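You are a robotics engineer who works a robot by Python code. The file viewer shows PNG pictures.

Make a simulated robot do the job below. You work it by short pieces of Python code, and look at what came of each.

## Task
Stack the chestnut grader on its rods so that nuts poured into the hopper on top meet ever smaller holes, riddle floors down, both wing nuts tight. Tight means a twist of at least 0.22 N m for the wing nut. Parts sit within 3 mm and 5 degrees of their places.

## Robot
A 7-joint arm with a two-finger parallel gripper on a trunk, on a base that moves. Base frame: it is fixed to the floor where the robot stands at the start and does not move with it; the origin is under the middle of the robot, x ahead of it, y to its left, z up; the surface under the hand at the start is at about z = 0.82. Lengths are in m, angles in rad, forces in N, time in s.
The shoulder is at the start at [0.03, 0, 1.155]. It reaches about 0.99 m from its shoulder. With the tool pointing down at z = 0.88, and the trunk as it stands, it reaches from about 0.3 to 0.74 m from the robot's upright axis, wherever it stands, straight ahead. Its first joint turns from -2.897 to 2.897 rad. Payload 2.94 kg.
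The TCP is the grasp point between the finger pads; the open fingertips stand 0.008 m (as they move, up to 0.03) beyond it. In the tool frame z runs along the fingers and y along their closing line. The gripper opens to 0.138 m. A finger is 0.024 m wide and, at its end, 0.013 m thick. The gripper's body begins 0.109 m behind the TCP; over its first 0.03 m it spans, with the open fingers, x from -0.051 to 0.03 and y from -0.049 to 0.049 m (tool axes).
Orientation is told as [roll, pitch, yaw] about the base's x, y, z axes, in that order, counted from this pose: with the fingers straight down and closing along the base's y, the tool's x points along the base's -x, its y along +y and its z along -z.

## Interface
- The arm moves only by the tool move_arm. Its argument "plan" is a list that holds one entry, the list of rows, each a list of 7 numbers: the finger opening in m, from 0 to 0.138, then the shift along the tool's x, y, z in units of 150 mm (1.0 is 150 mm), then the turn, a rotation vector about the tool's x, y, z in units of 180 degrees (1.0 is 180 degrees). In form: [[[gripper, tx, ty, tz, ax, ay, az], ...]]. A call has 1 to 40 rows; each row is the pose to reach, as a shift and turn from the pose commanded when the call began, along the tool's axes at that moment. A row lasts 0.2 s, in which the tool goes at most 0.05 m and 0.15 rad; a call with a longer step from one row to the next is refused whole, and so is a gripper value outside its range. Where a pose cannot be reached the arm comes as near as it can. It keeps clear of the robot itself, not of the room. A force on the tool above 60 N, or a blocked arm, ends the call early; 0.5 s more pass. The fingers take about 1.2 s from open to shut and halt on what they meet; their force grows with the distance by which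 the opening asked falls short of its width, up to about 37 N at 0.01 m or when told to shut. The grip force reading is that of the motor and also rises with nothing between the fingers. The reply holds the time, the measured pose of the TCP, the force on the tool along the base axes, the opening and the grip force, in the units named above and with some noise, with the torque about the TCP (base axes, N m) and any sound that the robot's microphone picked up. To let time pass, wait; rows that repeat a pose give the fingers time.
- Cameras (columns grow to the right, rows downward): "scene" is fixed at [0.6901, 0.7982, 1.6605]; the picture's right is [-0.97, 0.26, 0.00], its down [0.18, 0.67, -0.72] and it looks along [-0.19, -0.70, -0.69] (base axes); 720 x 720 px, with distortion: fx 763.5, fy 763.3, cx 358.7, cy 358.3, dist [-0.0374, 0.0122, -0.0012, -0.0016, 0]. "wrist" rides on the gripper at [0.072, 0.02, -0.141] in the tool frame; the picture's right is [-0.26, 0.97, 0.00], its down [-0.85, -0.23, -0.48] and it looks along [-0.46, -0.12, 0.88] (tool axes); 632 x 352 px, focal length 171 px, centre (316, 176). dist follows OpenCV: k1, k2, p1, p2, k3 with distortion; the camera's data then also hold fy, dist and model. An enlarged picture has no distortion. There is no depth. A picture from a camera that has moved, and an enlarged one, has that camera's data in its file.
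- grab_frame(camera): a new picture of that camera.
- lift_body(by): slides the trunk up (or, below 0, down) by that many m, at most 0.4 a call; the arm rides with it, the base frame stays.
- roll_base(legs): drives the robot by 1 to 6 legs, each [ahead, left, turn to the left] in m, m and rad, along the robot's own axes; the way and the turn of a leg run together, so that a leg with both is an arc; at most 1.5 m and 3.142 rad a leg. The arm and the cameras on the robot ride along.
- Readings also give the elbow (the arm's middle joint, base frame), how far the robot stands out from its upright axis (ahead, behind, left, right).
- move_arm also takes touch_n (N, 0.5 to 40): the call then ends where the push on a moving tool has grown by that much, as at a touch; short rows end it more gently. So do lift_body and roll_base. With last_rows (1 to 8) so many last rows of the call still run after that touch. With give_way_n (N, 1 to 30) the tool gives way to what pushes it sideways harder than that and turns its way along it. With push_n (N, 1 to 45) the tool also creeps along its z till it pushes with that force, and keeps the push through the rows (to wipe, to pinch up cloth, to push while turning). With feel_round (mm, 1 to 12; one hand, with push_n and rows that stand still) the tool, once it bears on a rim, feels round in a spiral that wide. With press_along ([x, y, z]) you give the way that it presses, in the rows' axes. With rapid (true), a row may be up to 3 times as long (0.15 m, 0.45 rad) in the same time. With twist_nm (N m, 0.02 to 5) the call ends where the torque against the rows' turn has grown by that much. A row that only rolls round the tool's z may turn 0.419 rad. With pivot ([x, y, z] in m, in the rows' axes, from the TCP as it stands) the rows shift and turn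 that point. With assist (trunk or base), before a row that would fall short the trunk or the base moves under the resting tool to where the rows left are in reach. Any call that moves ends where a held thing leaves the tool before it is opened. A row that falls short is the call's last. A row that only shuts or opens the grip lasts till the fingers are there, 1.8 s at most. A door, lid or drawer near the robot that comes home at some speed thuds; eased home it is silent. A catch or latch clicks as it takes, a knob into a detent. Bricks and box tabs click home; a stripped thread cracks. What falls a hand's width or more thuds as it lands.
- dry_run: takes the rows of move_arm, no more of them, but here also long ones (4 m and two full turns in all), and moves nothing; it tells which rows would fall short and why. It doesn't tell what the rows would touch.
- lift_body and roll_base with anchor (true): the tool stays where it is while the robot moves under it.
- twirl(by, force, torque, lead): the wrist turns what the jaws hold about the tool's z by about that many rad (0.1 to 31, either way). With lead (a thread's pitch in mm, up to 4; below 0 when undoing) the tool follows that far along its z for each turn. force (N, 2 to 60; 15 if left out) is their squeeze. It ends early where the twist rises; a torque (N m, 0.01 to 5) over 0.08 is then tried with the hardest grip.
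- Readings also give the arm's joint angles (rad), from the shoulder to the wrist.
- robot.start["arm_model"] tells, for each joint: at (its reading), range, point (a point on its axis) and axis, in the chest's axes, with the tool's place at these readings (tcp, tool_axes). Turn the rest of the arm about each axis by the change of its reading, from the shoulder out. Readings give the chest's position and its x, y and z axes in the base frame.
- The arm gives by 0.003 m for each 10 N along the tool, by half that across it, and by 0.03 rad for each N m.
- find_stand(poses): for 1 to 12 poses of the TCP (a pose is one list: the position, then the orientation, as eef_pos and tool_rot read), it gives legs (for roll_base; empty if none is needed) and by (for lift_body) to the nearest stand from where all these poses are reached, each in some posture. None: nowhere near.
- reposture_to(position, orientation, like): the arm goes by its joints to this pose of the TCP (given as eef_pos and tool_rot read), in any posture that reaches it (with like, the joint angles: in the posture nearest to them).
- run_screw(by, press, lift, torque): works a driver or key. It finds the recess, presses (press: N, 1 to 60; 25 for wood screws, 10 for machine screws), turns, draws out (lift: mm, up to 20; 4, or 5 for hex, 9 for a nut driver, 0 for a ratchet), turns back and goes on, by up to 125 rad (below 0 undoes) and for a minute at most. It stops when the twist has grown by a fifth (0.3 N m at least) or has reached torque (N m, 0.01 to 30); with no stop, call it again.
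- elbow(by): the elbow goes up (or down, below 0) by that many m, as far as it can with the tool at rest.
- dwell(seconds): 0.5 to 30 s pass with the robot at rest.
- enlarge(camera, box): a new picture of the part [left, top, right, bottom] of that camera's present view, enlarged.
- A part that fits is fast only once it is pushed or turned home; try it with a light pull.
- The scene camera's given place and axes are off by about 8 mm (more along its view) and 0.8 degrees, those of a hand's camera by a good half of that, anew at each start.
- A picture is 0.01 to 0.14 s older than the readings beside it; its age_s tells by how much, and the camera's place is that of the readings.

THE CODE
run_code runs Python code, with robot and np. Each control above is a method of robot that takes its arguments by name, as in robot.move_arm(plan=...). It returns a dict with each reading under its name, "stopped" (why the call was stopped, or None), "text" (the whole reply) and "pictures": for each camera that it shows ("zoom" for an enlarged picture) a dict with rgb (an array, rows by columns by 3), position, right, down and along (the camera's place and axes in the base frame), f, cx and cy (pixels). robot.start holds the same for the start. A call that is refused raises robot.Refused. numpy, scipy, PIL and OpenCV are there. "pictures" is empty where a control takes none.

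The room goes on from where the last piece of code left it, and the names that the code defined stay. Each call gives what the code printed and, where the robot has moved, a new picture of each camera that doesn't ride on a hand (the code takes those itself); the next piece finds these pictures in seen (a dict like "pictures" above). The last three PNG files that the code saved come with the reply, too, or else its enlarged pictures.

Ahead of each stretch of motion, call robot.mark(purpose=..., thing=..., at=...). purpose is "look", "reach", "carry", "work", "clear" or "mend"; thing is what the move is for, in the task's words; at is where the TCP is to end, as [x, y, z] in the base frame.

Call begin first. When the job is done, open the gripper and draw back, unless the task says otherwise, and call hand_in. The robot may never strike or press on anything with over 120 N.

Request:
begin()

```text
The code runs in /workdir/runs/start0.
time_s: 0.0
eef_pos: [0.4402, -0.135, 1.2059]
tool_rot: [0.001, 0.0, 0.001]
contact_force: [-0.6, 0.1, 0.4]
ft_torque: [-0.01, 0.0, 0.03]
gripper_width: 0.1381
grasp_force: 0.0
joint angles: [0.023, 0.134, -0.332, 1.627, 0.045, 1.388, -0.36]
elbow: [0.1098, -0.0128, 1.5057]
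trunk travel left (down, up): [-0.375, 0.079]
robot x, y, heading: [-0.0007, 0.0009, 0.004]
stands out: [0.49, 0.283, 0.283, 0.283]
chest position: [0.0006, -0.0009, 1.1542]
chest axes: [[1.0, 0.0, 0.0], [0.0, 1.0, 0.0], [0.0, 0.0, 1.0]]
at 0 s; pictures: scene
```

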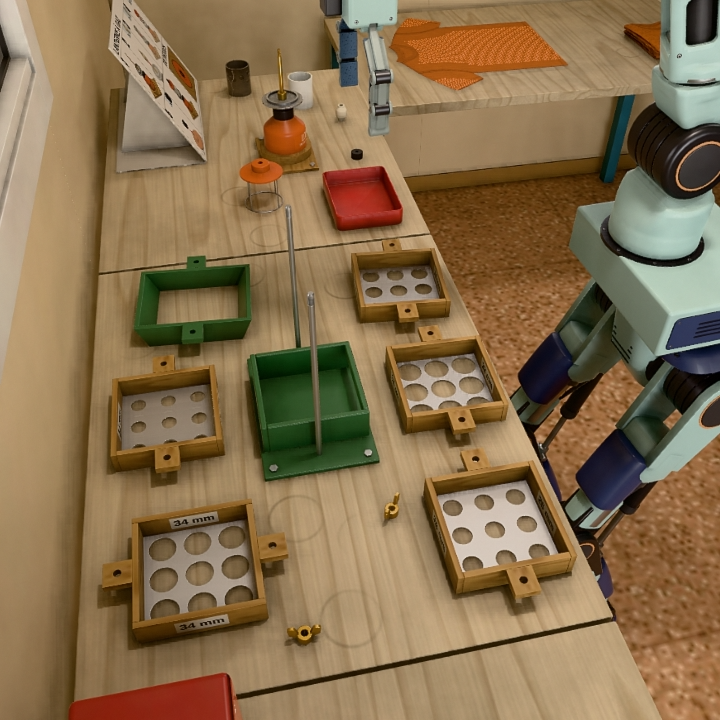

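```python
print(robot.start.keys())
print({k:v for k,v in robot.start.items() if k not in('pictures',)})
for k,p in robot.start['pictures'].items():
    print(k,{a:b for a,b in p.items() if a!='rgb'})
from PIL import Image
import cv2
w=robot.grab_frame(camera='wrist')
print(w['pictures'].keys(), {a:b for a,b in w['pictures']['wrist'].items() if a!='rgb'})
Image.fromarray(w['pictures']['wrist']['rgb']).resize((1264,704),Image.LANCZOS).save('w0.png')
z=robot.enlarge(camera='scene',box=[80,200,360,480])
print({a:b for a,b in z['pictures']['zoom'].items() if a!='rgb'}, z['pictures']['zoom']['rgb'].shape)
Image.fromarray(z['pictures']['zoom']['rgb']).save('z1.png')
z=robot.enlarge(camera='scene',box=[320,200,600,480])
Image.fromarray(z['pictures']['zoom']['rgb']).save('z2.png')
```

```text
dict_keys(['stopped', 'text', 'time_s', 'eef_pos', 'tool_rot', 'contact_force', 'ft_torque', 'gripper_width', 'grasp_force', 'joint angles', 'elbow', 'trunk travel left (down, up)', 'robot x, y, heading', 'stands out', 'chest position', 'chest axes', 'pictures', 'arm_model'])
{'stopped': None, 'text': 'time_s: 0.0\neef_pos: [0.4402, -0.135, 1.2059]\ntool_rot: [0.001, 0.0, 0.001]\ncontact_force: [-0.6, 0.1, 0.4]\nft_torque: [-0.01, 0.0, 0.03]\ngripper_width: 0.1381\ngrasp_force: 0.0\njoint angles: [0.023, 0.134, -0.332, 1.627, 0.045, 1.388, -0.36]\nelbow: [0.1098, -0.0128, 1.5057]\ntrunk travel left (down, up): [-0.375, 0.079]\nrobot x, y, heading: [-0.0007, 0.0009, 0.004]\nstands out: [0.49, 0.283, 0.283, 0.283]\nchest position: [0.0006, -0.0009, 1.1542]\nchest axes: [[1.0, 0.0, 0.0], [0.0, 1.0, 0.0], [0.0, 0.0, 1.0]]', 'time_s': 0.0, 'eef_pos': [0.4402, -0.135, 1.2059], 'tool_rot': [0.001, 0.0, 0.001], 'contact_force': [-0.6, 0.1, 0.4], 'ft_torque': [-0.01, 0.0, 0.03], 'gripper_width': 0.1381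, 'grasp_force': 0.0, 'joint angles': [0.023, 0.134, -0.332, 1.627, 0.045, 1.388, -0.36], 'elbow': [0.1098, -0.0128, 1.5057], 'trunk travel left (down, up)': [-0.375, 0.079], 'robot x, y, heading': [-0.0007, 0.0009, 0.004], 'stands out': [0.49, 0.283, 0.283, 0.283], 'chest position': [0.0006, -0.0009, 1.1542], 'chest axes': [[1.0, 0.0, 0.0], [0.0, 1.0, 0.0], [0.0, 0.0, 1.0]], 'arm_model': {'at': [0.02251, 0.13456, -0.33161, 1.62647, 0.04468, 1.38806, -0.35936], 'range': [[-2.86234, 2.86234], [-1.46608, 2.05949], [-2.56563, 2.56563], [0.03491, 2.56563], [-2.86234, 2.86234], [-2.00713, 2.00713], [-3.00197, 3.00197]], 'point': [[0.03, 0.0, -0.14], [0.03, 0.0, 0.0], [0.0445, -0.0003, 0.107], [0.1101, -0.0129, 0.3524], [0.2196, -0.0524, 0.3656], [0.4386, -0.1347, 0.3224], [0.4386, -0.1347, 0.2524]], 'axis': [[0.0, 0.0, -1.0], [0.0224, 0.9997, 0.0], [0.1342, -0.003, 0.991], [0.3437, 0.9381, -0.0437], [0.9205, -0.3458, -0.1818], [0.3516, 0.9361, 0.0002], [0.0, 0.0002, -1.0]], 'slides': [False, False, False, False, False, False, False], 'tcp': [0.4386, -0.1347, 0.0504], 'tool_axes': [[-1.0, -0.0001, 0.0], [-0.0001, 1.0, 0.0002], [0.0, 0.0002, -1.0]]}}
scene {'position': array([0.6901, 0.7982, 1.6605]), 'right': array([-0.9666,  0.2564,  0.    ]), 'down': array([ 0.1773,  0.6685, -0.7222]), 'along': array([-0.1852, -0.6981, -0.6916]), 'f': 763.5, 'cx': 358.7, 'cy': 358.3, 'fy': 763.3, 'dist': array([-0.0374,  0.0122, -0.0012, -0.0016,  0.    ]), 'model': 'radial', 'age_s': 0.047}
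wrist {'position': array([ 0.3663, -0.1152,  1.3457]), 'right': array([ 0.2614,  0.9652, -0.    ]), 'down': array([ 0.8492, -0.23  ,  0.4754]), 'along': array([ 0.4588, -0.1244, -0.8798]), 'f': 171.3, 'cx': 316.0, 'cy': 176.0, 'age_s': 0.021}
dict_keys(['wrist']) {'position': array([ 0.3663, -0.1152,  1.3457]), 'right': array([ 0.2614,  0.9652, -0.    ]), 'down': array([ 0.8492, -0.23  ,  0.4754]), 'along': array([ 0.4588, -0.1244, -0.8798]), 'f': 171.3, 'cx': 316.0, 'cy': 176.0, 'age_s': 0.021}
{'position': array([0.6901, 0.7982, 1.6605]), 'right': array([-0.9666,  0.2564,  0.    ]), 'down': array([ 0.1773,  0.6685, -0.7222]), 'along': array([-0.1852, -0.6981, -0.6916]), 'f': 1953.9, 'cx': 716.3, 'cy': 406.5, 'age_s': 0.047} (720, 720, 3)
at 0 s; pictures: w0.png, z1.png, z2.png
```

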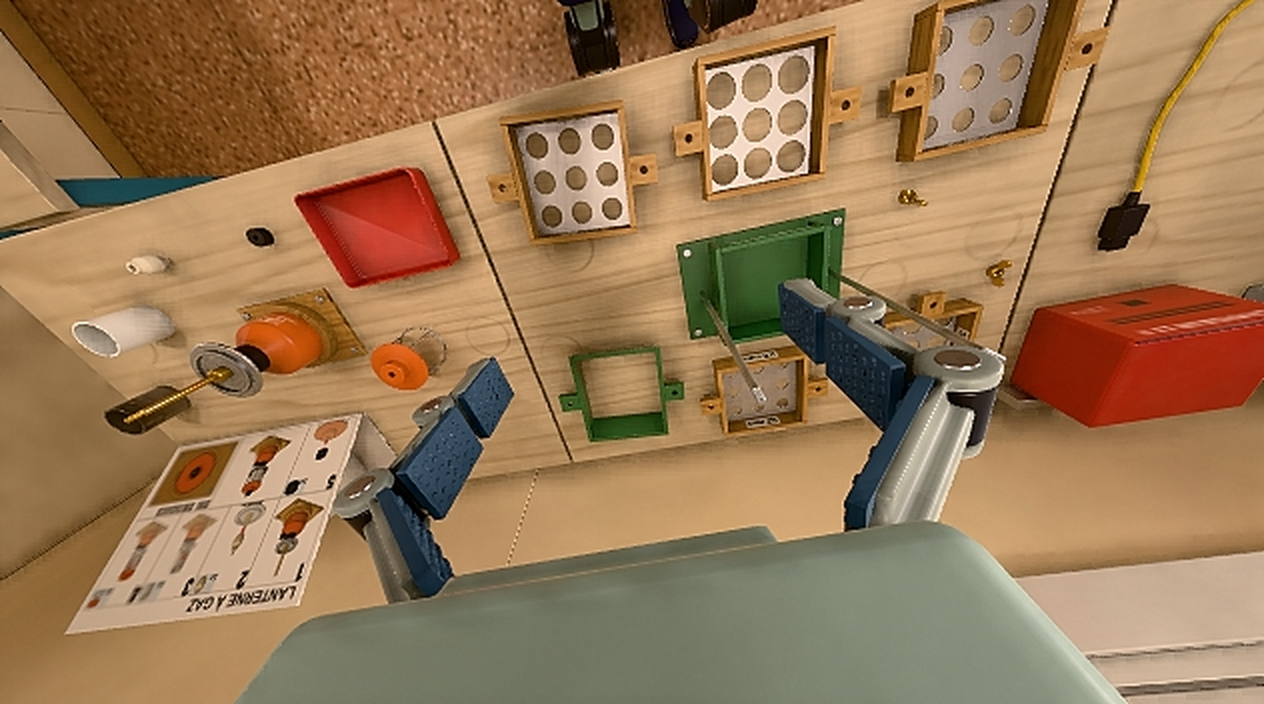

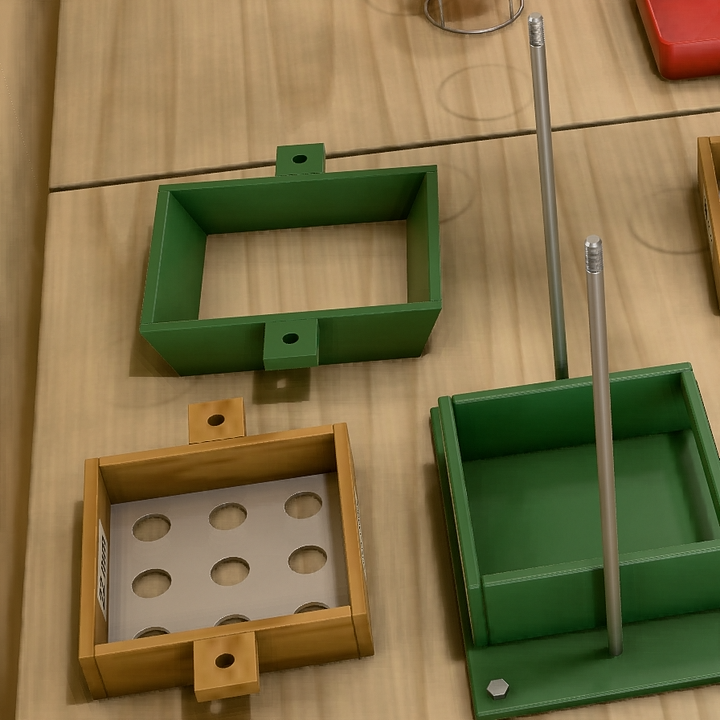

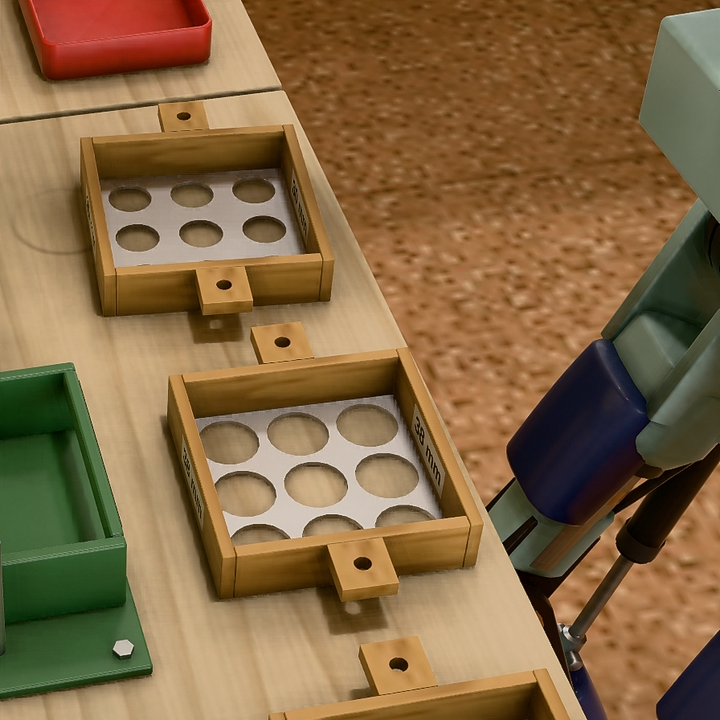

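```python
def zoom(box,name,cam='scene'):
    z=robot.enlarge(camera=cam,box=box)['pictures']['zoom']
    Image.fromarray(z['rgb']).save(name)
    return z
Z={}
Z['A']=zoom([410,440,590,620],'za.png')
Z['B']=zoom([90,470,300,680],'zb.png')
Z['C']=zoom([340,220,470,350],'zc.png')
```

```text
at 0 s; pictures: za.png, zb.png, zc.png
```

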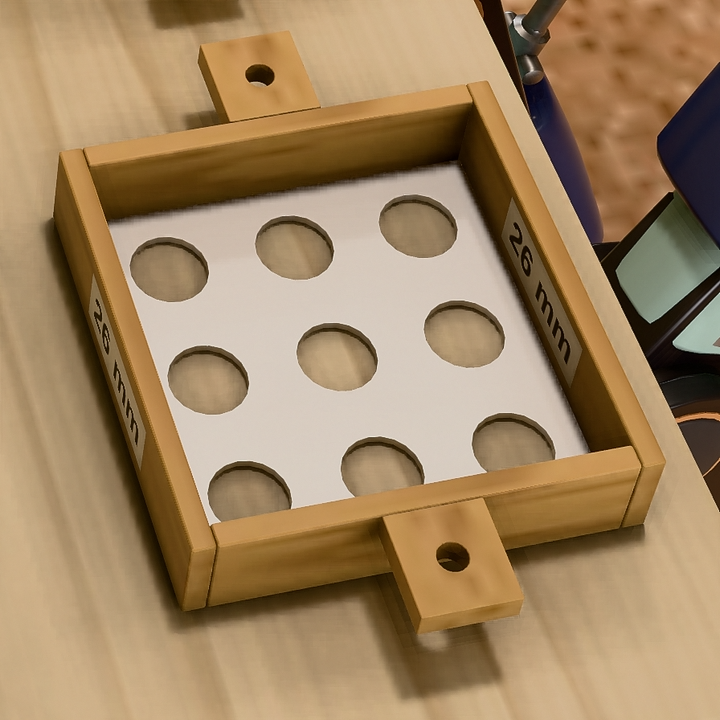

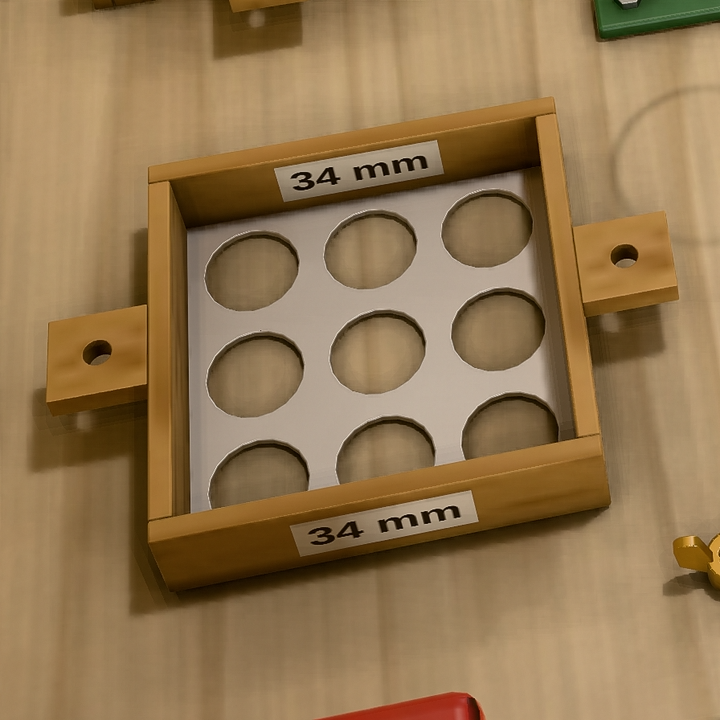

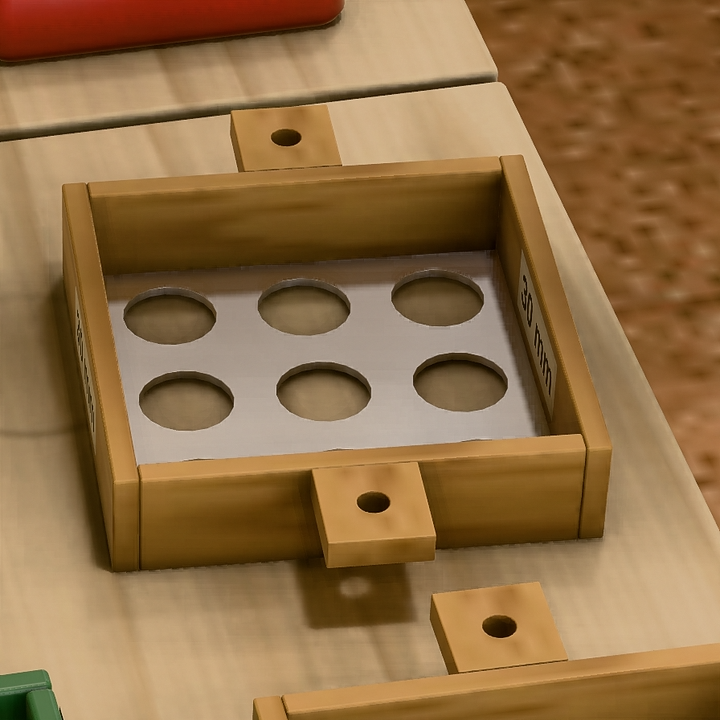

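```python
Z['D']=zoom([100,345,240,485],'zd.png')
Z['E']=zoom([380,315,520,455],'ze.png')
Z['H']=zoom([125,235,265,375],'zh.png')
```

```text
at 0 s; pictures: zd.png, ze.png, zh.png
```

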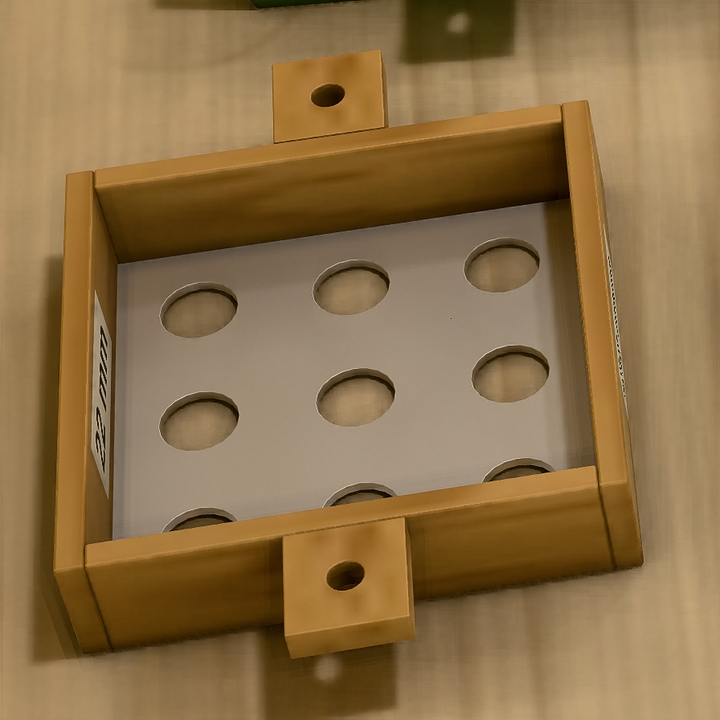

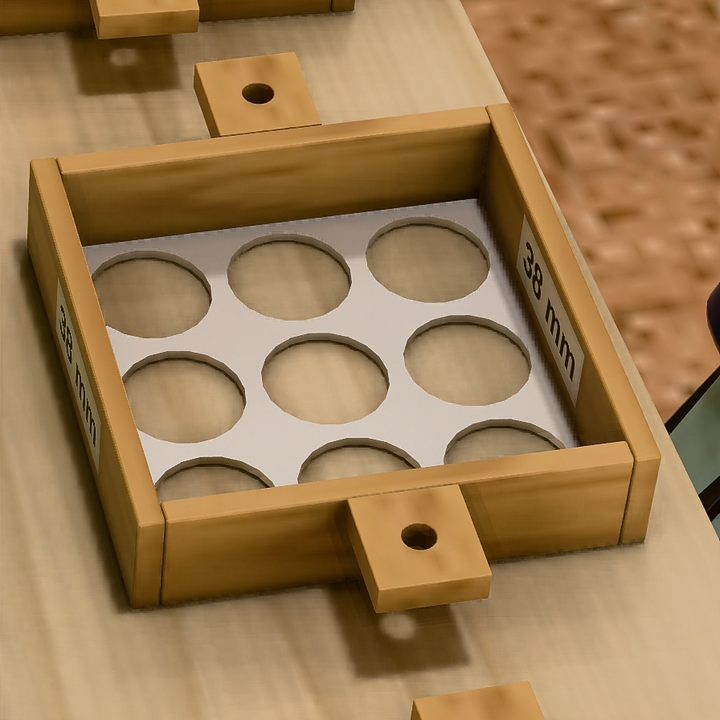

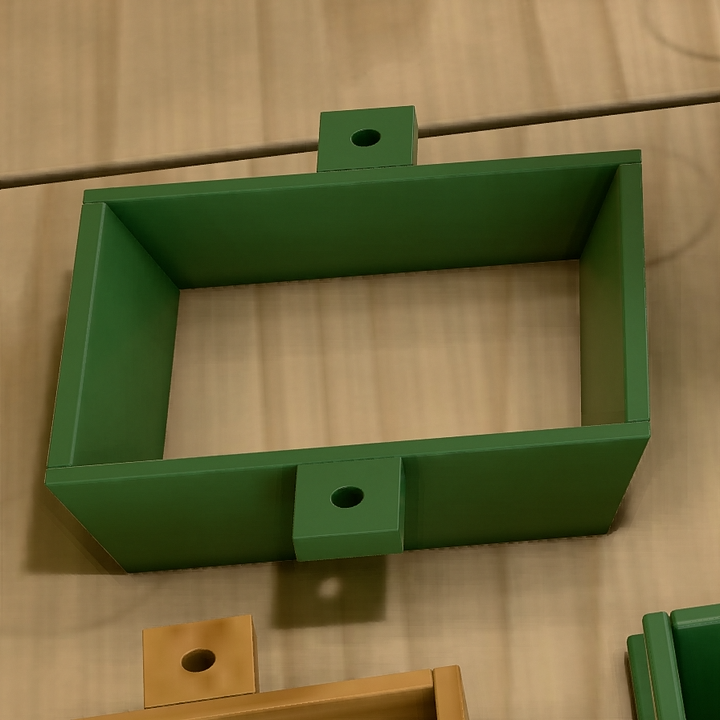

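```python
Z['base']=zoom([235,330,395,490],'zbase.png')
Z['rods']=zoom([240,195,360,315],'zrods.png')
Z['n1']=zoom([330,450,450,570],'zn1.png')
```

```text
at 0 s; pictures: zbase.png, zrods.png, zn1.png
```

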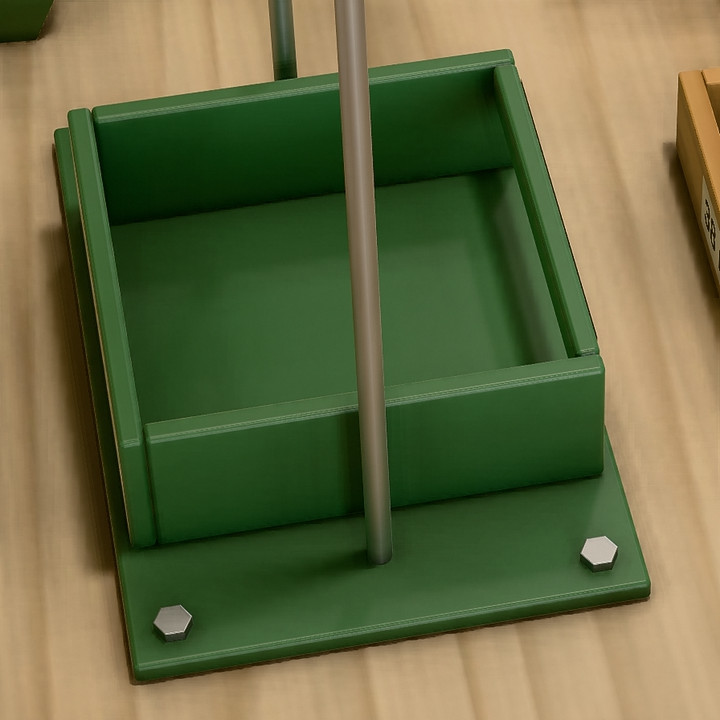

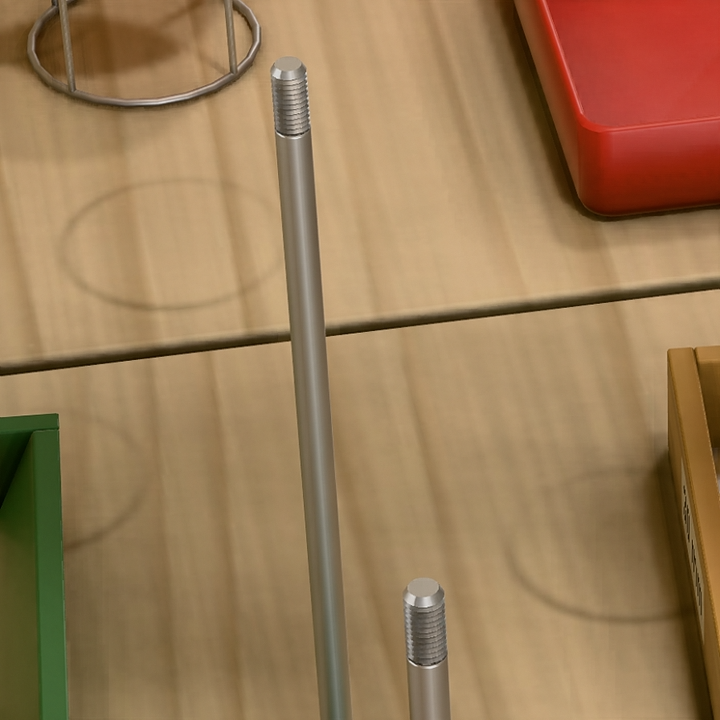

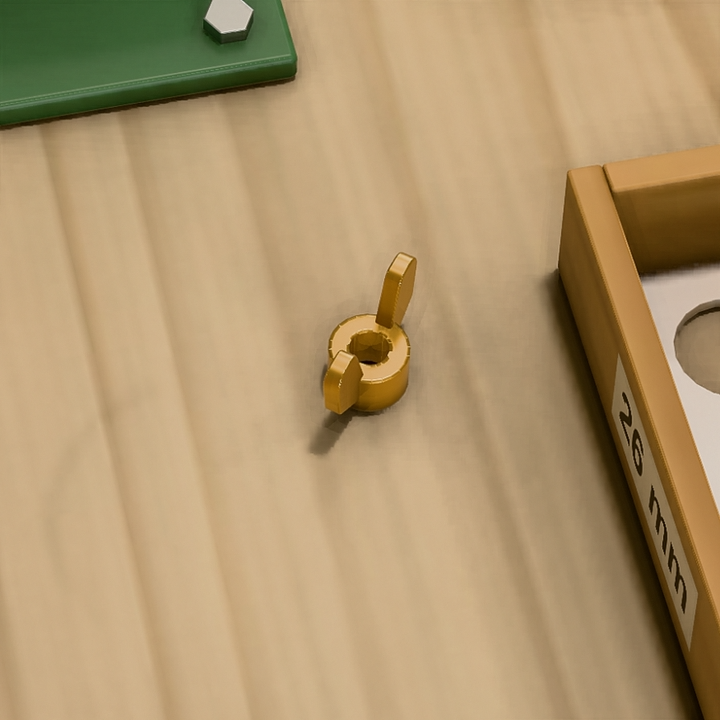

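```python
Z['n1']=zoom([362,478,422,538],'zn1.png')
Z['n2']=zoom([274,604,334,664],'zn2.png')
```

```text
at 0 s; pictures: zn1.png, zn2.png
```

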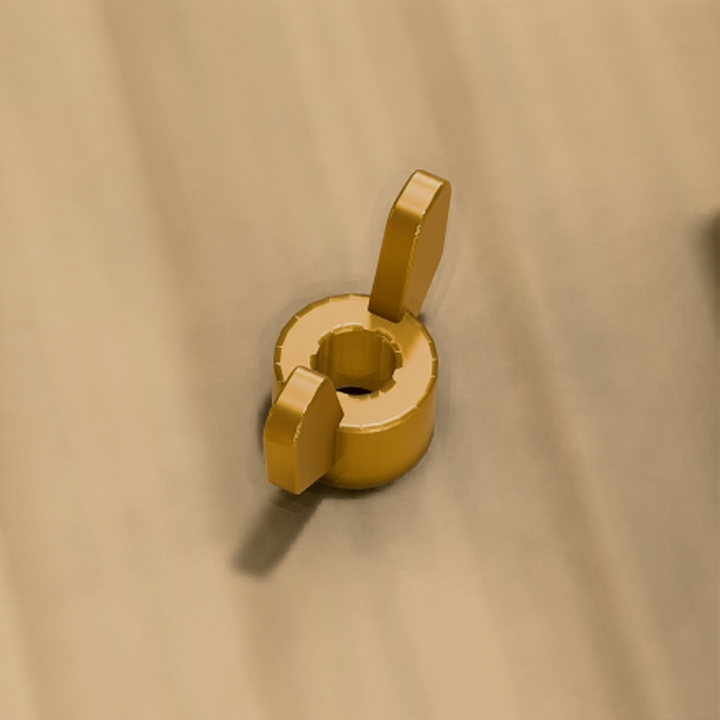

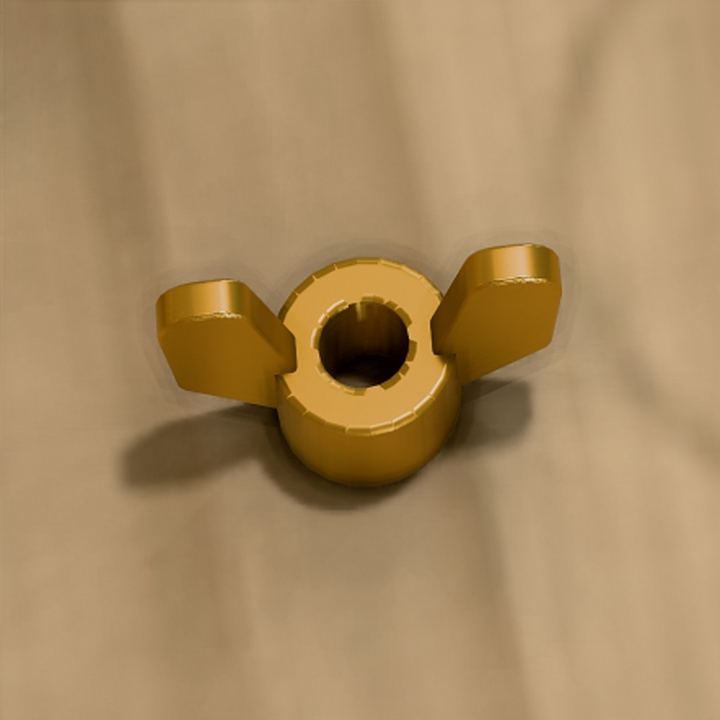

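```python
W0={}
W0['base']=zoom([330,90,440,210],'w_base.png','wrist')
print({a:b for a,b in W0['base'].items() if a!='rgb'},W0['base']['rgb'].shape)
W0['C']=zoom([235,40,335,130],'w_C.png','wrist')
W0['E']=zoom([330,5,440,105],'w_E.png','wrist')
def ray(p,u,v):
    fy=p.get('fy',p['f'])
    x=(u-p['cx'])/p['f'];y=(v-p['cy'])/fy
    if 'dist' in p:
        K=np.array([[p['f'],0,p['cx']],[0,fy,p['cy']],[0,0,1]])
        x,y=cv2.undistortPoints(np.array([[[u,v]]],float),K,np.array(p['dist']))[0,0]
    d=np.array(p['right'])*x+np.array(p['down'])*y+np.array(p['along'])
    return np.array(p['position']),d/np.linalg.norm(d)
def onz(p,u,v,z):
    o,d=ray(p,u,v);return o+d*(z-o[2])/d[2]
def proj(p,X):
    X=np.atleast_2d(X)-np.array(p['position'])
    z=X@p['along'];return np.c_[p['cx']+p['f']*(X@p['right'])/z,p['cy']+p['f']*(X@p['down'])/z]
def tri(*obs):
    A=np.zeros((3,3));b=np.zeros(3);rs=[]
    for p,u,v in obs:
        o,d=ray(p,u,v);M=np.eye(3)-np.outer(d,d);A+=M;b+=M@o;rs.append((o,M))
    X=np.linalg.solve(A,b);return X,[np.linalg.norm(M@(X-o)) for o,M in rs]
np.set_printoptions(precision=4,suppress=True,linewidth=160)
for z in (0.82,0.86):
  print(z)
  for k,a,b in [('A',(259.5,74.5),(452.5,556.5)),('B',(97.5,352.5),(624.5,255.5)),('C',(286,137),(373.5,502)),('D',(327.5,95.5),(345.5,576)),('E',(257.5,93),(419.5,536.5)),('H',(366,137.5),(347.5,497))]:
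    P=onz(Z[k],*a,z);Q=onz(Z[k],*b,z);print(k,P,Q,np.linalg.norm(P-Q),np.degrees(np.arctan2(*(Q-P)[1::-1])))
```

```text
{'position': array([ 0.3663, -0.1152,  1.3457]), 'right': array([ 0.2614,  0.9652, -0.    ]), 'down': array([ 0.8492, -0.23  ,  0.4754]), 'along': array([ 0.4588, -0.1244, -0.8798]), 'f': 502.3, 'cx': 113.6, 'cy': 252.3, 'age_s': 0.021} (352, 632, 3)
0.82
A [0.3589 0.1888 0.82  ] [0.37   0.3818 0.82  ] 0.19336831747786748 86.69110881177039
B [0.8518 0.2448 0.82  ] [0.659  0.2539 0.82  ] 0.19295540597935928 177.30475617548407
C [ 0.3252 -0.3338  0.82  ] [ 0.3544 -0.1424  0.82  ] 0.19367365622169855 81.34735189453178
D [ 0.7669 -0.1177  0.82  ] [0.7768 0.0754 0.82  ] 0.193381777794051 87.06455404208664
E [ 0.3355 -0.0781  0.82  ] [0.3519 0.1146 0.82  ] 0.19342995779458733 85.13514456829293
H [ 0.6879 -0.3749  0.82  ] [ 0.7144 -0.1821  0.82  ] 0.19462734549345373 82.1622690068637
0.86
A [0.3746 0.2178 0.86  ] [0.3853 0.4017 0.86  ] 0.1841657800607173 86.69110881177038
B [0.8441 0.2712 0.86  ] [0.6605 0.2798 0.86  ] 0.18377251931764077 177.30475617548407
C [ 0.3426 -0.28    0.86  ] [ 0.3703 -0.0976  0.86  ] 0.1844565875139439 81.34735189453181
D [ 0.7632 -0.0741  0.86  ] [0.7726 0.1098 0.86  ] 0.18417859979076495 87.06455404208664
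E [ 0.3523 -0.0364  0.86  ] [0.368  0.1472 0.86  ] 0.184224486870395 85.13514456829292
H [ 0.688  -0.3191  0.86  ] [ 0.7133 -0.1354  0.86  ] 0.18536489002678128 82.16226900686372
at 0 s; pictures: w_base.png, w_C.png, w_E.png
```

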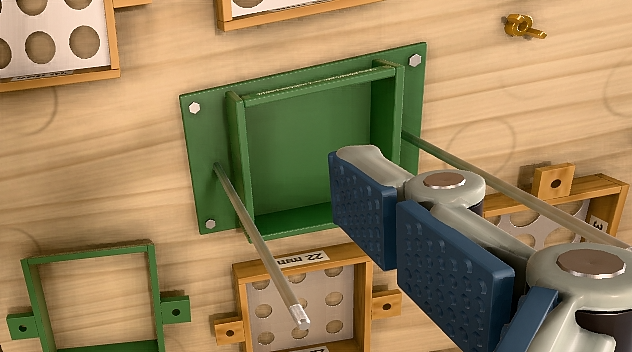

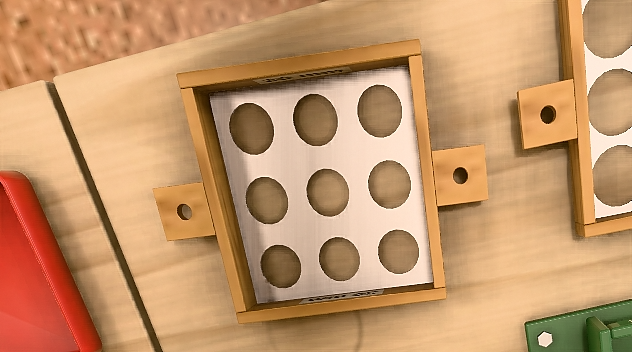

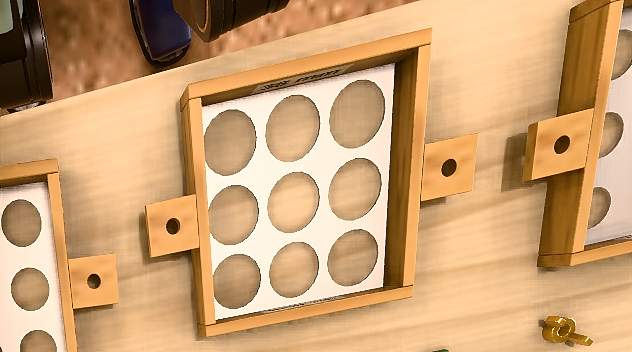

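```python
from scipy.ndimage import map_coordinates, gaussian_filter
from scipy.optimize import least_squares
from scipy.spatial.transform import Rotation as Rot
S0=robot.start['pictures']['scene']; Wr0=w['pictures']['wrist']
def projd(p,X):
    X=np.atleast_2d(X)-np.array(p['position'])
    z=X@p['along'];x=(X@p['right'])/z;y=(X@p['down'])/z
    if 'dist' in p:
        k1,k2,p1,p2,k3=p['dist'];r2=x*x+y*y;g=1+k1*r2+k2*r2*r2
        x,y=x*g+2*p1*x*y+p2*(r2+2*x*x),y*g+p1*(r2+2*y*y)+2*p2*x*y
    return np.c_[p['cx']+p['f']*x,p['cy']+p.get('fy',p['f'])*y]
def zat(cam,u,v,mag=6):
    W,H=(720,720) if cam=='scene' else (632,352)
    w_,h_=W/mag,H/mag
    l=min(max(u-w_/2,0),W-w_);t=min(max(v-h_/2,0),H-h_)
    return robot.enlarge(camera=cam,box=[int(round(l)),int(round(t)),int(round(l+w_)),int(round(t+h_))])['pictures']['zoom']
def crop(p,u,v,r=30,s=5,marks=(),lab=''):
    u0,v0=int(round(u))-r,int(round(v))-r
    im=cv2.copyMakeBorder(p['rgb'],200,200,200,200,cv2.BORDER_CONSTANT)[v0+200:v0+200+2*r,u0+200:u0+200+2*r]
    im=cv2.resize(im,None,fx=s,fy=s,interpolation=cv2.INTER_CUBIC).copy()
    for m in marks:
        cv2.circle(im,(int(round(((m[0]-u0+.5)*s-.5)*16)),int(round(((m[1]-v0+.5)*s-.5)*16))),16,(255,0,0),-1,cv2.LINE_AA,4)
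    cv2.putText(im,lab,(3,14),0,0.5,(255,255,255),1,cv2.LINE_AA)
    return im
def sheet(ims,name,n=4):
    h=max(i.shape[0] for i in ims);w_=max(i.shape[1] for i in ims)
    n=min(n,len(ims))
    out=np.zeros((h*((len(ims)+n-1)//n),w_*n,3),np.uint8)
    for k,i in enumerate(ims): out[(k//n)*h:(k//n)*h+i.shape[0],(k%n)*w_:(k%n)*w_+i.shape[1]]=i
    Image.fromarray(out).save(name)
def holefit(p,u,v,r):
    g=p['rgb'].astype(float)@[.4,.5,.1]
    R=int(2.0*r)+2;u0,v0=max(int(u)-R,0),max(int(v)-R,0)
    sub=g[v0:v0+2*R,u0:u0+2*R]
    yy,xx=np.mgrid[:sub.shape[0],:sub.shape[1]];rr=np.hypot(xx+u0-u,yy+v0-v)
    lo=np.percentile(sub[rr<r],10);hi=np.median(sub[(rr>1.25*r)&(rr<1.8*r)])
    s=6;big=cv2.resize(sub,None,fx=s,fy=s,interpolation=cv2.INTER_CUBIC)
    m=(big<lo+0.55*(hi-lo)).astype(np.uint8)
    yy,xx=np.mgrid[:big.shape[0],:big.shape[1]];rr=np.hypot((xx+.5)/s-.5+u0-u,(yy+.5)/s-.5+v0-v)
    m[rr>1.6*r]=0
    n,lab,st,ce=cv2.connectedComponentsWithStats(m)
    k=1+np.argmax([((lab==i)&(rr<r)).sum() for i in range(1,n)])
    pts=np.argwhere(lab==k)[:,::-1].astype(np.float32)
    hull=cv2.convexHull(pts)[:,0]
    e=cv2.fitEllipse(hull)
    c=(np.array(e[0])+.5)/s-.5+[u0,v0]
    return c,np.array(e[1])/s,(hull+.5)/s-.5+[u0,v0]
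init={'A':((259.5,74.5),(452.5,556.5)),'B':((97.5,352.5),(624.5,255.5)),'C':((286,137),(373.5,502)),'D':((327.5,95.5),(345.5,576)),'E':((257.5,93),(419.5,536.5)),'H':((366,137.5),(347.5,497))}
OBS=[]  # (name, cam kind, picture, u, v)
ims=[]
for k,ab in init.items():
    for i,a in enumerate(ab):
        X=onz(Z[k],*a,0.86);u,v=projd(S0,X)[0];p=zat('scene',u,v);u,v=proj(p,X)[0]
        r=0.005*p['f']/((X-p['position'])@p['along'])
        c,ax,h=holefit(p,u,v,r);OBS.append((k+str(i),'s',p,*c))
        print(k,i,c,ax,ax.max()/p['f']*((X-p['position'])@p['along']))
        ims.append(crop(p,*c,r=36,s=4,marks=list(h)+[c],lab=k+str(i)))
sheet(ims,'s.png')
wi={'A0':(908,92),'A1':(1088,48),'C0':(502,188),'C1':(644,170),'E0':(689,138),'E1':(846,104),'D0':(710,406),'D1':(817,388),'H0':(570,402),'H1':(675,391),'B1':(930,304)}
ims=[]
for k,(u,v) in wi.items():
    X=onz(Wr0,u/2-.25,v/2-.25,0.86);p=zat('wrist',u/2,v/2);u,v=proj(p,X)[0]
    r=0.005*p['f']/((X-p['position'])@p['along'])
    c,ax,h=holefit(p,u,v,r);OBS.append((k,'w',p,*c));print(k,c,ax)
    ims.append(crop(p,*c,r=36,s=4,marks=list(h)+[c],lab=k))
sheet(ims,'w.png')
```

```text
A 0 [356.0004 358.3964] [33.9861 44.2521] 0.009899612959957083
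A 1 [355.8952 356.9029] [43.4095 51.4563] 0.010160526824061432
B 0 [361.4158 359.0055] [41.3855 53.2267] 0.010582798810440776
B 1 [362.52   360.9888] [40.6399 49.3628] 0.010025903368514333
C 0 [357.6946 358.7938] [18.8343 32.9128] 0.009880396798688344
C 1 [356.7992 357.7025] [23.1193 36.2985] 0.009830081873078845
D 0 [363.2808 356.4724] [25.5444 40.2026] 0.01014517820124313
D 1 [361.1041 360.527 ] [32.2403 45.657 ] 0.010237442690803572
E 0 [361.1946 359.9083] [24.7085 37.4087] 0.009815337985214695
E 1 [356.7613 355.9115] [30.6704 42.0865] 0.009869590259018004
H 0 [360.705  358.4345] [19.6405 34.399 ] 0.010057154688318816
H 1 [362.7818 357.7412] [24.2181 38.4438] 0.010113296667003861
A0 [320.7735 176.1755] [23.4045 34.3179]
A1 [313.6693 145.2156] [23.1692 39.8982]
C0 [317.6864 176.7843] [21.629  26.4933]
C1 [315.1224 175.1465] [23.0715 25.9983]
E0 [314.9855 177.1604] [24.2141 28.526 ]
E1 [314.2947 179.4488] [23.7136 32.56  ]
D0 [319.3222 179.0201] [12.9861 16.2901]
D1 [319.1737 179.0695] [13.3882 18.192 ]
H0 [315.3962 181.1888] [12.9434 16.6654]
H1 [314.3202 181.4301] [13.8966 17.127 ]
B1 [323.0118 179.5773] [11.2991 20.3952]
at 0 s; pictures: s.png, w.png
```

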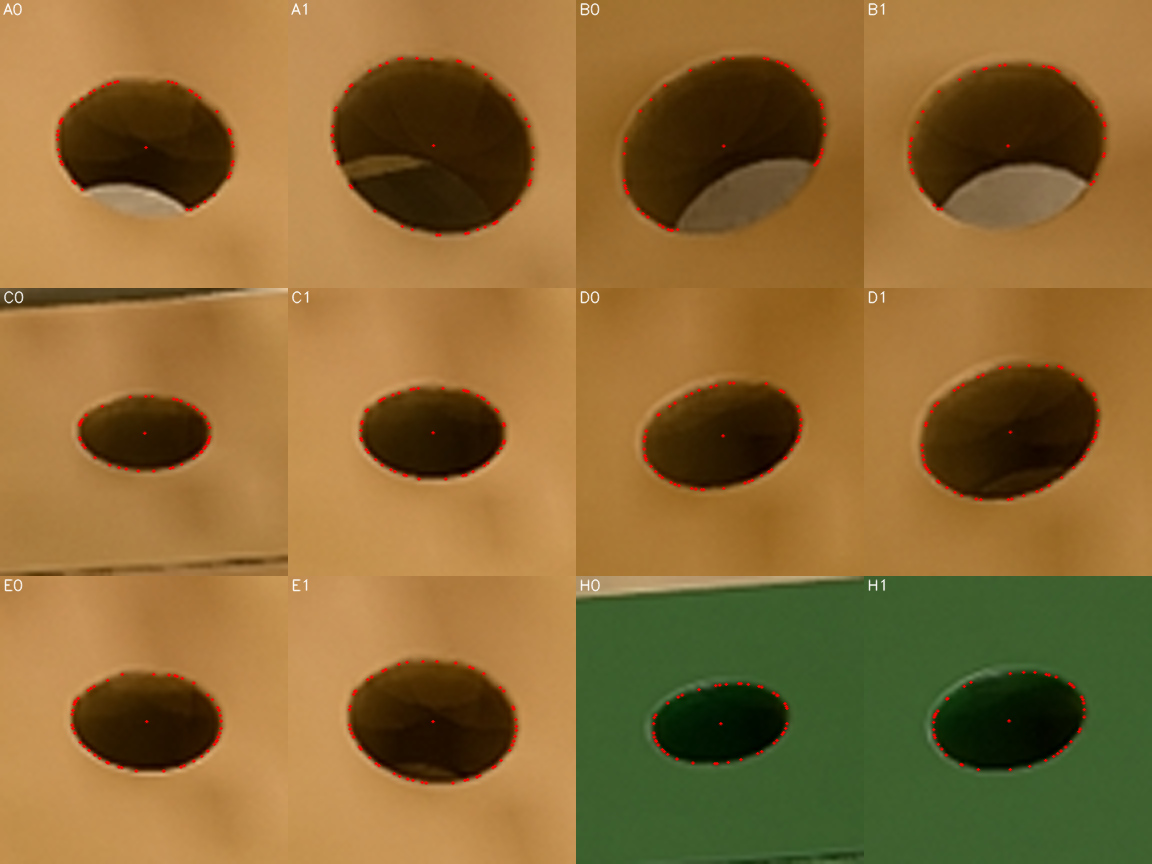

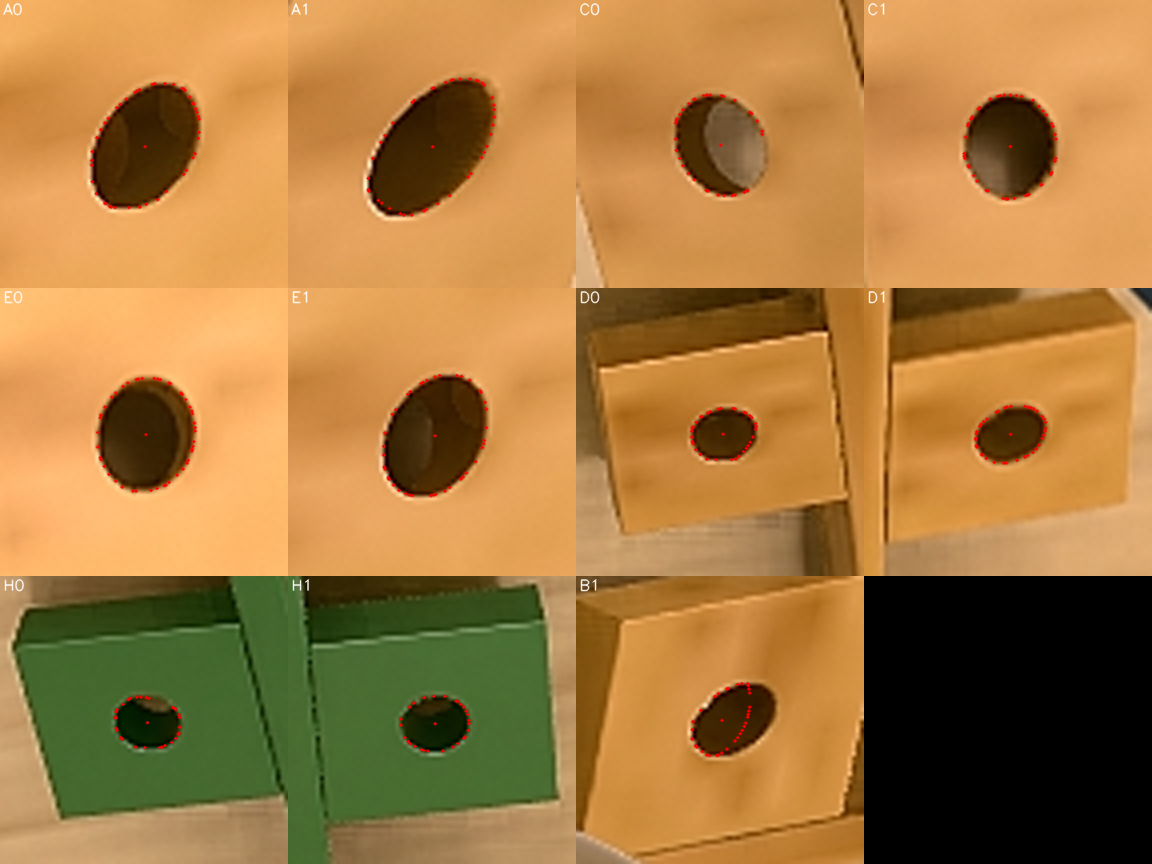

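```python
for i,o in enumerate(OBS):
    if o[0]=='B1' and o[1]=='w': OBS[i]=('B1','w',o[2],326.0,179.5)
for k in wi:
    X,e=tri(*[(o[2],o[3],o[4]) for o in OBS if o[0]==k]);print(k,X,np.round(e,4))
def grid(p,u,v,r=36,s=5,lab='',marks=()):
    im=crop(p,u,v,r,s,marks=marks);u0,v0=int(round(u))-r,int(round(v))-r
    for a in range(u0,u0+2*r):
        if a%10==0:
            x=int((a-u0+.5)*s-.5);cv2.line(im,(x,0),(x,8),(0,255,255),1);cv2.line(im,(x,2*r*s-8),(x,2*r*s),(0,255,255),1)
            if a%20==0: cv2.putText(im,str(a),(x-12,20),0,0.4,(0,255,255),1,cv2.LINE_AA)
    for a in range(v0,v0+2*r):
        if a%10==0:
            y=int((a-v0+.5)*s-.5);cv2.line(im,(0,y),(8,y),(0,255,255),1)
            if a%20==0: cv2.putText(im,str(a),(10,y+4),0,0.4,(0,255,255),1,cv2.LINE_AA)
    cv2.putText(im,f'{lab} o=({u0},{v0}) s={s}',(30,2*r*s-14),0,0.45,(255,255,255),1,cv2.LINE_AA)
    return im
P={}
ims=[]
for k,(u,v) in {'R0':(288,206),'R1':(310.5,294),'b1':(273.5,468),'b2':(368,453),'n1':(391.5,508),'n2':(304,633),'f1':(319,453)}.items():
    p=zat('scene',u,v);X=onz(S0,u,v,0.9);uu,vv=proj(p,X)[0];P[k,'s']=p;ims.append(grid(p,uu,vv,r=50,s=3,lab=k))
sheet(ims,'s.png')
ims=[]
for k,(u,v) in {'R0':(760,398),'R1':(1000,357),'b0':(687,253),'b3':(697,333),'b2':(838,221),'n1':(908,197),'n2':(996,272),'f0':(703,295)}.items():
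    p=zat('wrist',u/2,v/2);X=onz(Wr0,u/2,v/2,0.9);uu,vv=proj(p,X)[0];P[k,'w']=p;ims.append(grid(p,uu,vv,r=50,s=3,lab=k))
sheet(ims,'w.png')
```

```text
A0 [0.3748 0.2145 0.8555] [0.0019 0.0019]
A1 [0.3852 0.3992 0.8553] [0.0016 0.0016]
C0 [ 0.3444 -0.2808  0.86  ] [0.0019 0.0019]
C1 [ 0.3712 -0.1012  0.8574] [0.002 0.002]
E0 [ 0.3529 -0.0403  0.8568] [0.002 0.002]
E1 [0.3683 0.1432 0.8557] [0.0019 0.0019]
D0 [ 0.7639 -0.0775  0.8576] [0.0006 0.0006]
D1 [0.7738 0.1063 0.8569] [0.001 0.001]
H0 [ 0.6882 -0.3147  0.8633] [0.0002 0.0002]
H1 [ 0.7137 -0.1338  0.862 ] [0.0006 0.0006]
B1 [0.6616 0.2768 0.8563] [0.0013 0.0013]
at 0 s; pictures: s.png, w.png
```

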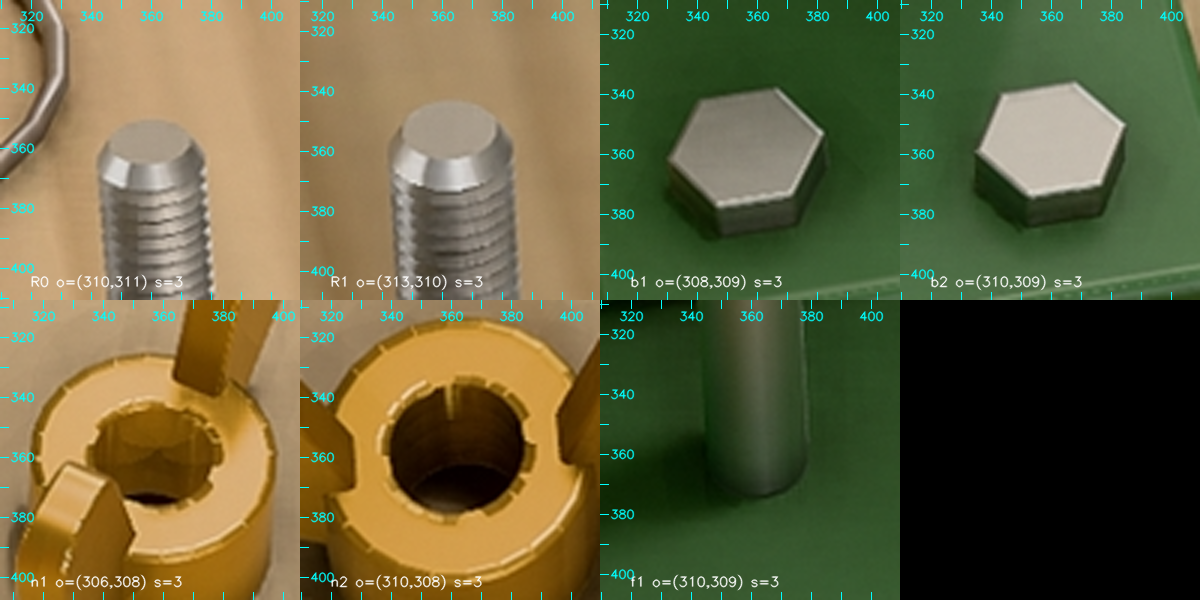

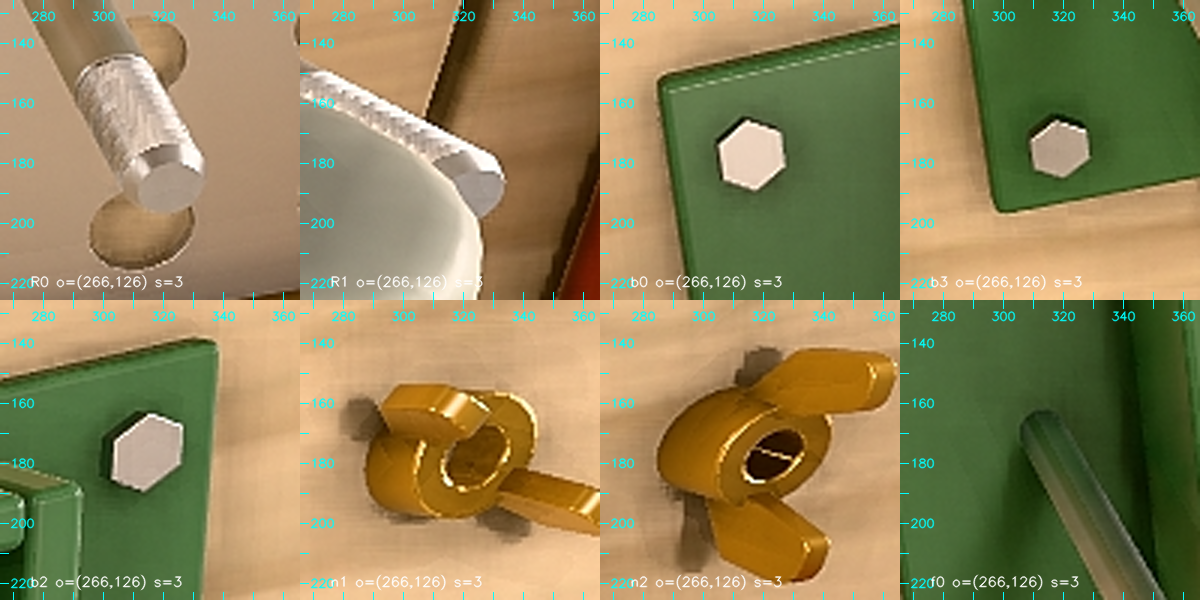

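```python
for k,(u,v) in {'R0':(360.3,357.7),'R1':(363,353),'b1':(356.3,357.7),'b2':(359.7,355.3),'n1':(357,360.3),'n2':(362,357),'f1':(361.7,360.3)}.items(): OBS.append((k,'s',P[k,'s'],u,v))
for k,(u,v) in {'R0':(322,188.3),'R1':(325,190),'b0':(316.7,177.7),'b3':(319,175.7),'b2':(314.7,176.3),'n1':(324.3,177.7),'n2':(323.7,177.3),'f0':(313.3,170)}.items(): OBS.append((k,'w',P[k,'w'],u,v))
CAL={'s':np.zeros(6),'w':np.zeros(6)}
def corr(p,c):
    R=np.c_[p['right'],p['down'],p['along']];U,_,Vt=np.linalg.svd(R);R=U@Vt
    R2=R@Rot.from_rotvec(c[3:]).as_matrix()
    q=dict(p);q['position']=np.array(p['position'])+R@c[:3];q['right'],q['down'],q['along']=R2.T
    return q
def cs(p): return corr(p,CAL['s'])
def cw(p): return corr(p,CAL['w'])
PT={}
EXTRA=[]
def BA(verbose=True):
    names=sorted({o[0] for o in OBS})
    views=sorted({tuple(np.round(o[2]['position'],4)) for o in OBS if o[1]=='w'})
    x0=[*CAL['s'],*CAL['w'],0.184,0.857]
    for n in names:
        if n not in PT:
            ob=[(o[2],o[3],o[4]) for o in OBS if o[0]==n]
            PT[n]=tri(*ob)[0] if len(ob)>1 else onz(*ob[0],0.84)
        x0+=list(PT[n])
    nv=len(x0);x0+=[0]*6*len(views)
    def res(x,show=False):
        c={'s':x[:6],'w':x[6:12]};L,zr=x[12:14];p={n:x[14+3*i:17+3*i] for i,n in enumerate(names)}
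        r=[c['s'][:3]/[.004,.004,.008],c['s'][3:]/.009,c['w'][:3]/.003,c['w'][3:]/.005,x[nv:]/np.tile([.0003]*3+[.0008]*3,len(views))]
        for n,k,pic,u,v in OBS:
            cc=c[k]
            if k=='w':
                j=views.index(tuple(np.round(pic['position'],4)));cc=cc+x[nv+6*j:nv+6*j+6]
            e=proj(corr(pic,cc),p[n])[0]-[u,v];r.append(e/1.0)
            if show and np.abs(e).max()>1.5: print('  res',n,k,e)
        for k in 'ABCDEH':
            r.append([(np.linalg.norm(p[k+'0']-p[k+'1'])-L)/.0001])
            if k!='H': r.append([(p[k+'0'][2]-zr)/.0001,(p[k+'1'][2]-zr)/.0001])
        r.append([(p['H0'][2]-p['H1'][2])/.0001,(np.linalg.norm(p['R0']-p['R1'])-L)/.0002,(p['R0'][2]-p['R1'][2])/.0001,(p['n1'][2]-p['n2'][2])/.0002,(p['f0'][2]-p['f1'][2])/.0001])
        r.append((p['f0']-p['R0'])[:2]/.0005);r.append((p['f1']-p['R1'])[:2]/.0005)
        r.append([(p[b][2]-p['b2'][2])/.0001 for b in('b0','b1','b3')])
        for f in EXTRA: r.append(f(p,c))
        return np.concatenate([np.ravel(a) for a in r])
    s=least_squares(res,np.array(x0),x_scale=0.001,loss='soft_l1',f_scale=2.0)
    x=s.x;res(x,True)
    CAL['s'],CAL['w']=x[:6],x[6:12]
    sd=np.sqrt(np.diag(np.linalg.pinv(s.jac.T@s.jac)))
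    for i,n in enumerate(names):
        PT[n]=x[14+3*i:17+3*i]
        if verbose: print(n,PT[n],sd[14+3*i:17+3*i])
    print('cost',s.cost,'L,zr',x[12:14],CAL,'sdw',sd[6:12])
BA()
```

```text
A0 [0.3741 0.2138 0.8519] [0.0026 0.0029 0.0043]
A1 [0.3844 0.3987 0.8519] [0.0026 0.0036 0.0043]
B0 [0.8468 0.2679 0.8519] [0.0039 0.0034 0.0043]
B1 [0.6618 0.2765 0.8519] [0.003  0.0032 0.0043]
C0 [ 0.3431 -0.2865  0.8519] [0.0031 0.0038 0.0043]
C1 [ 0.3705 -0.1034  0.8519] [0.0028 0.003  0.0043]
D0 [ 0.7657 -0.0794  0.8519] [0.0036 0.0031 0.0043]
D1 [0.7749 0.1056 0.8519] [0.0035 0.0029 0.0043]
E0 [ 0.3521 -0.042   0.8519] [0.0027 0.0028 0.0043]
E1 [0.3677 0.1425 0.8519] [0.0026 0.0028 0.0043]
H0 [ 0.6905 -0.3197  0.856 ] [0.0036 0.004  0.0043]
H1 [ 0.7155 -0.1362  0.856 ] [0.0034 0.0032 0.0043]
R0 [ 0.5612 -0.0559  1.112 ] [0.0028 0.0028 0.003 ]
R1 [0.5707 0.1291 1.112 ] [0.0027 0.0027 0.003 ]
b0 [ 0.4945 -0.0675  0.8278] [0.0028 0.0029 0.0045]
b1 [0.638  0.1402 0.8278] [0.0029 0.0028 0.0045]
b2 [0.5055 0.1472 0.8278] [0.0026 0.0028 0.0045]
b3 [ 0.627  -0.0747  0.8278] [0.0031 0.003  0.0045]
f0 [ 0.5613 -0.056   0.8252] [0.0028 0.0028 0.0045]
f1 [0.5711 0.1291 0.8252] [0.0027 0.0028 0.0045]
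n1 [0.5001 0.2447 0.8268] [0.0025 0.003  0.0045]
n2 [0.646  0.3844 0.8268] [0.0029 0.0036 0.0045]
cost 3.0183910478440428 L,zr [0.1852 0.8519] {'s': array([-0.0003,  0.0008,  0.0017, -0.0014, -0.0014, -0.0011]), 'w': array([-0.0001,  0.0001, -0.0005,  0.0037, -0.0041, -0.0019])} sdw [0.003  0.0027 0.0027 0.0013 0.0021 0.0031]
at 0 s; pictures: none, as the robot has not moved
```

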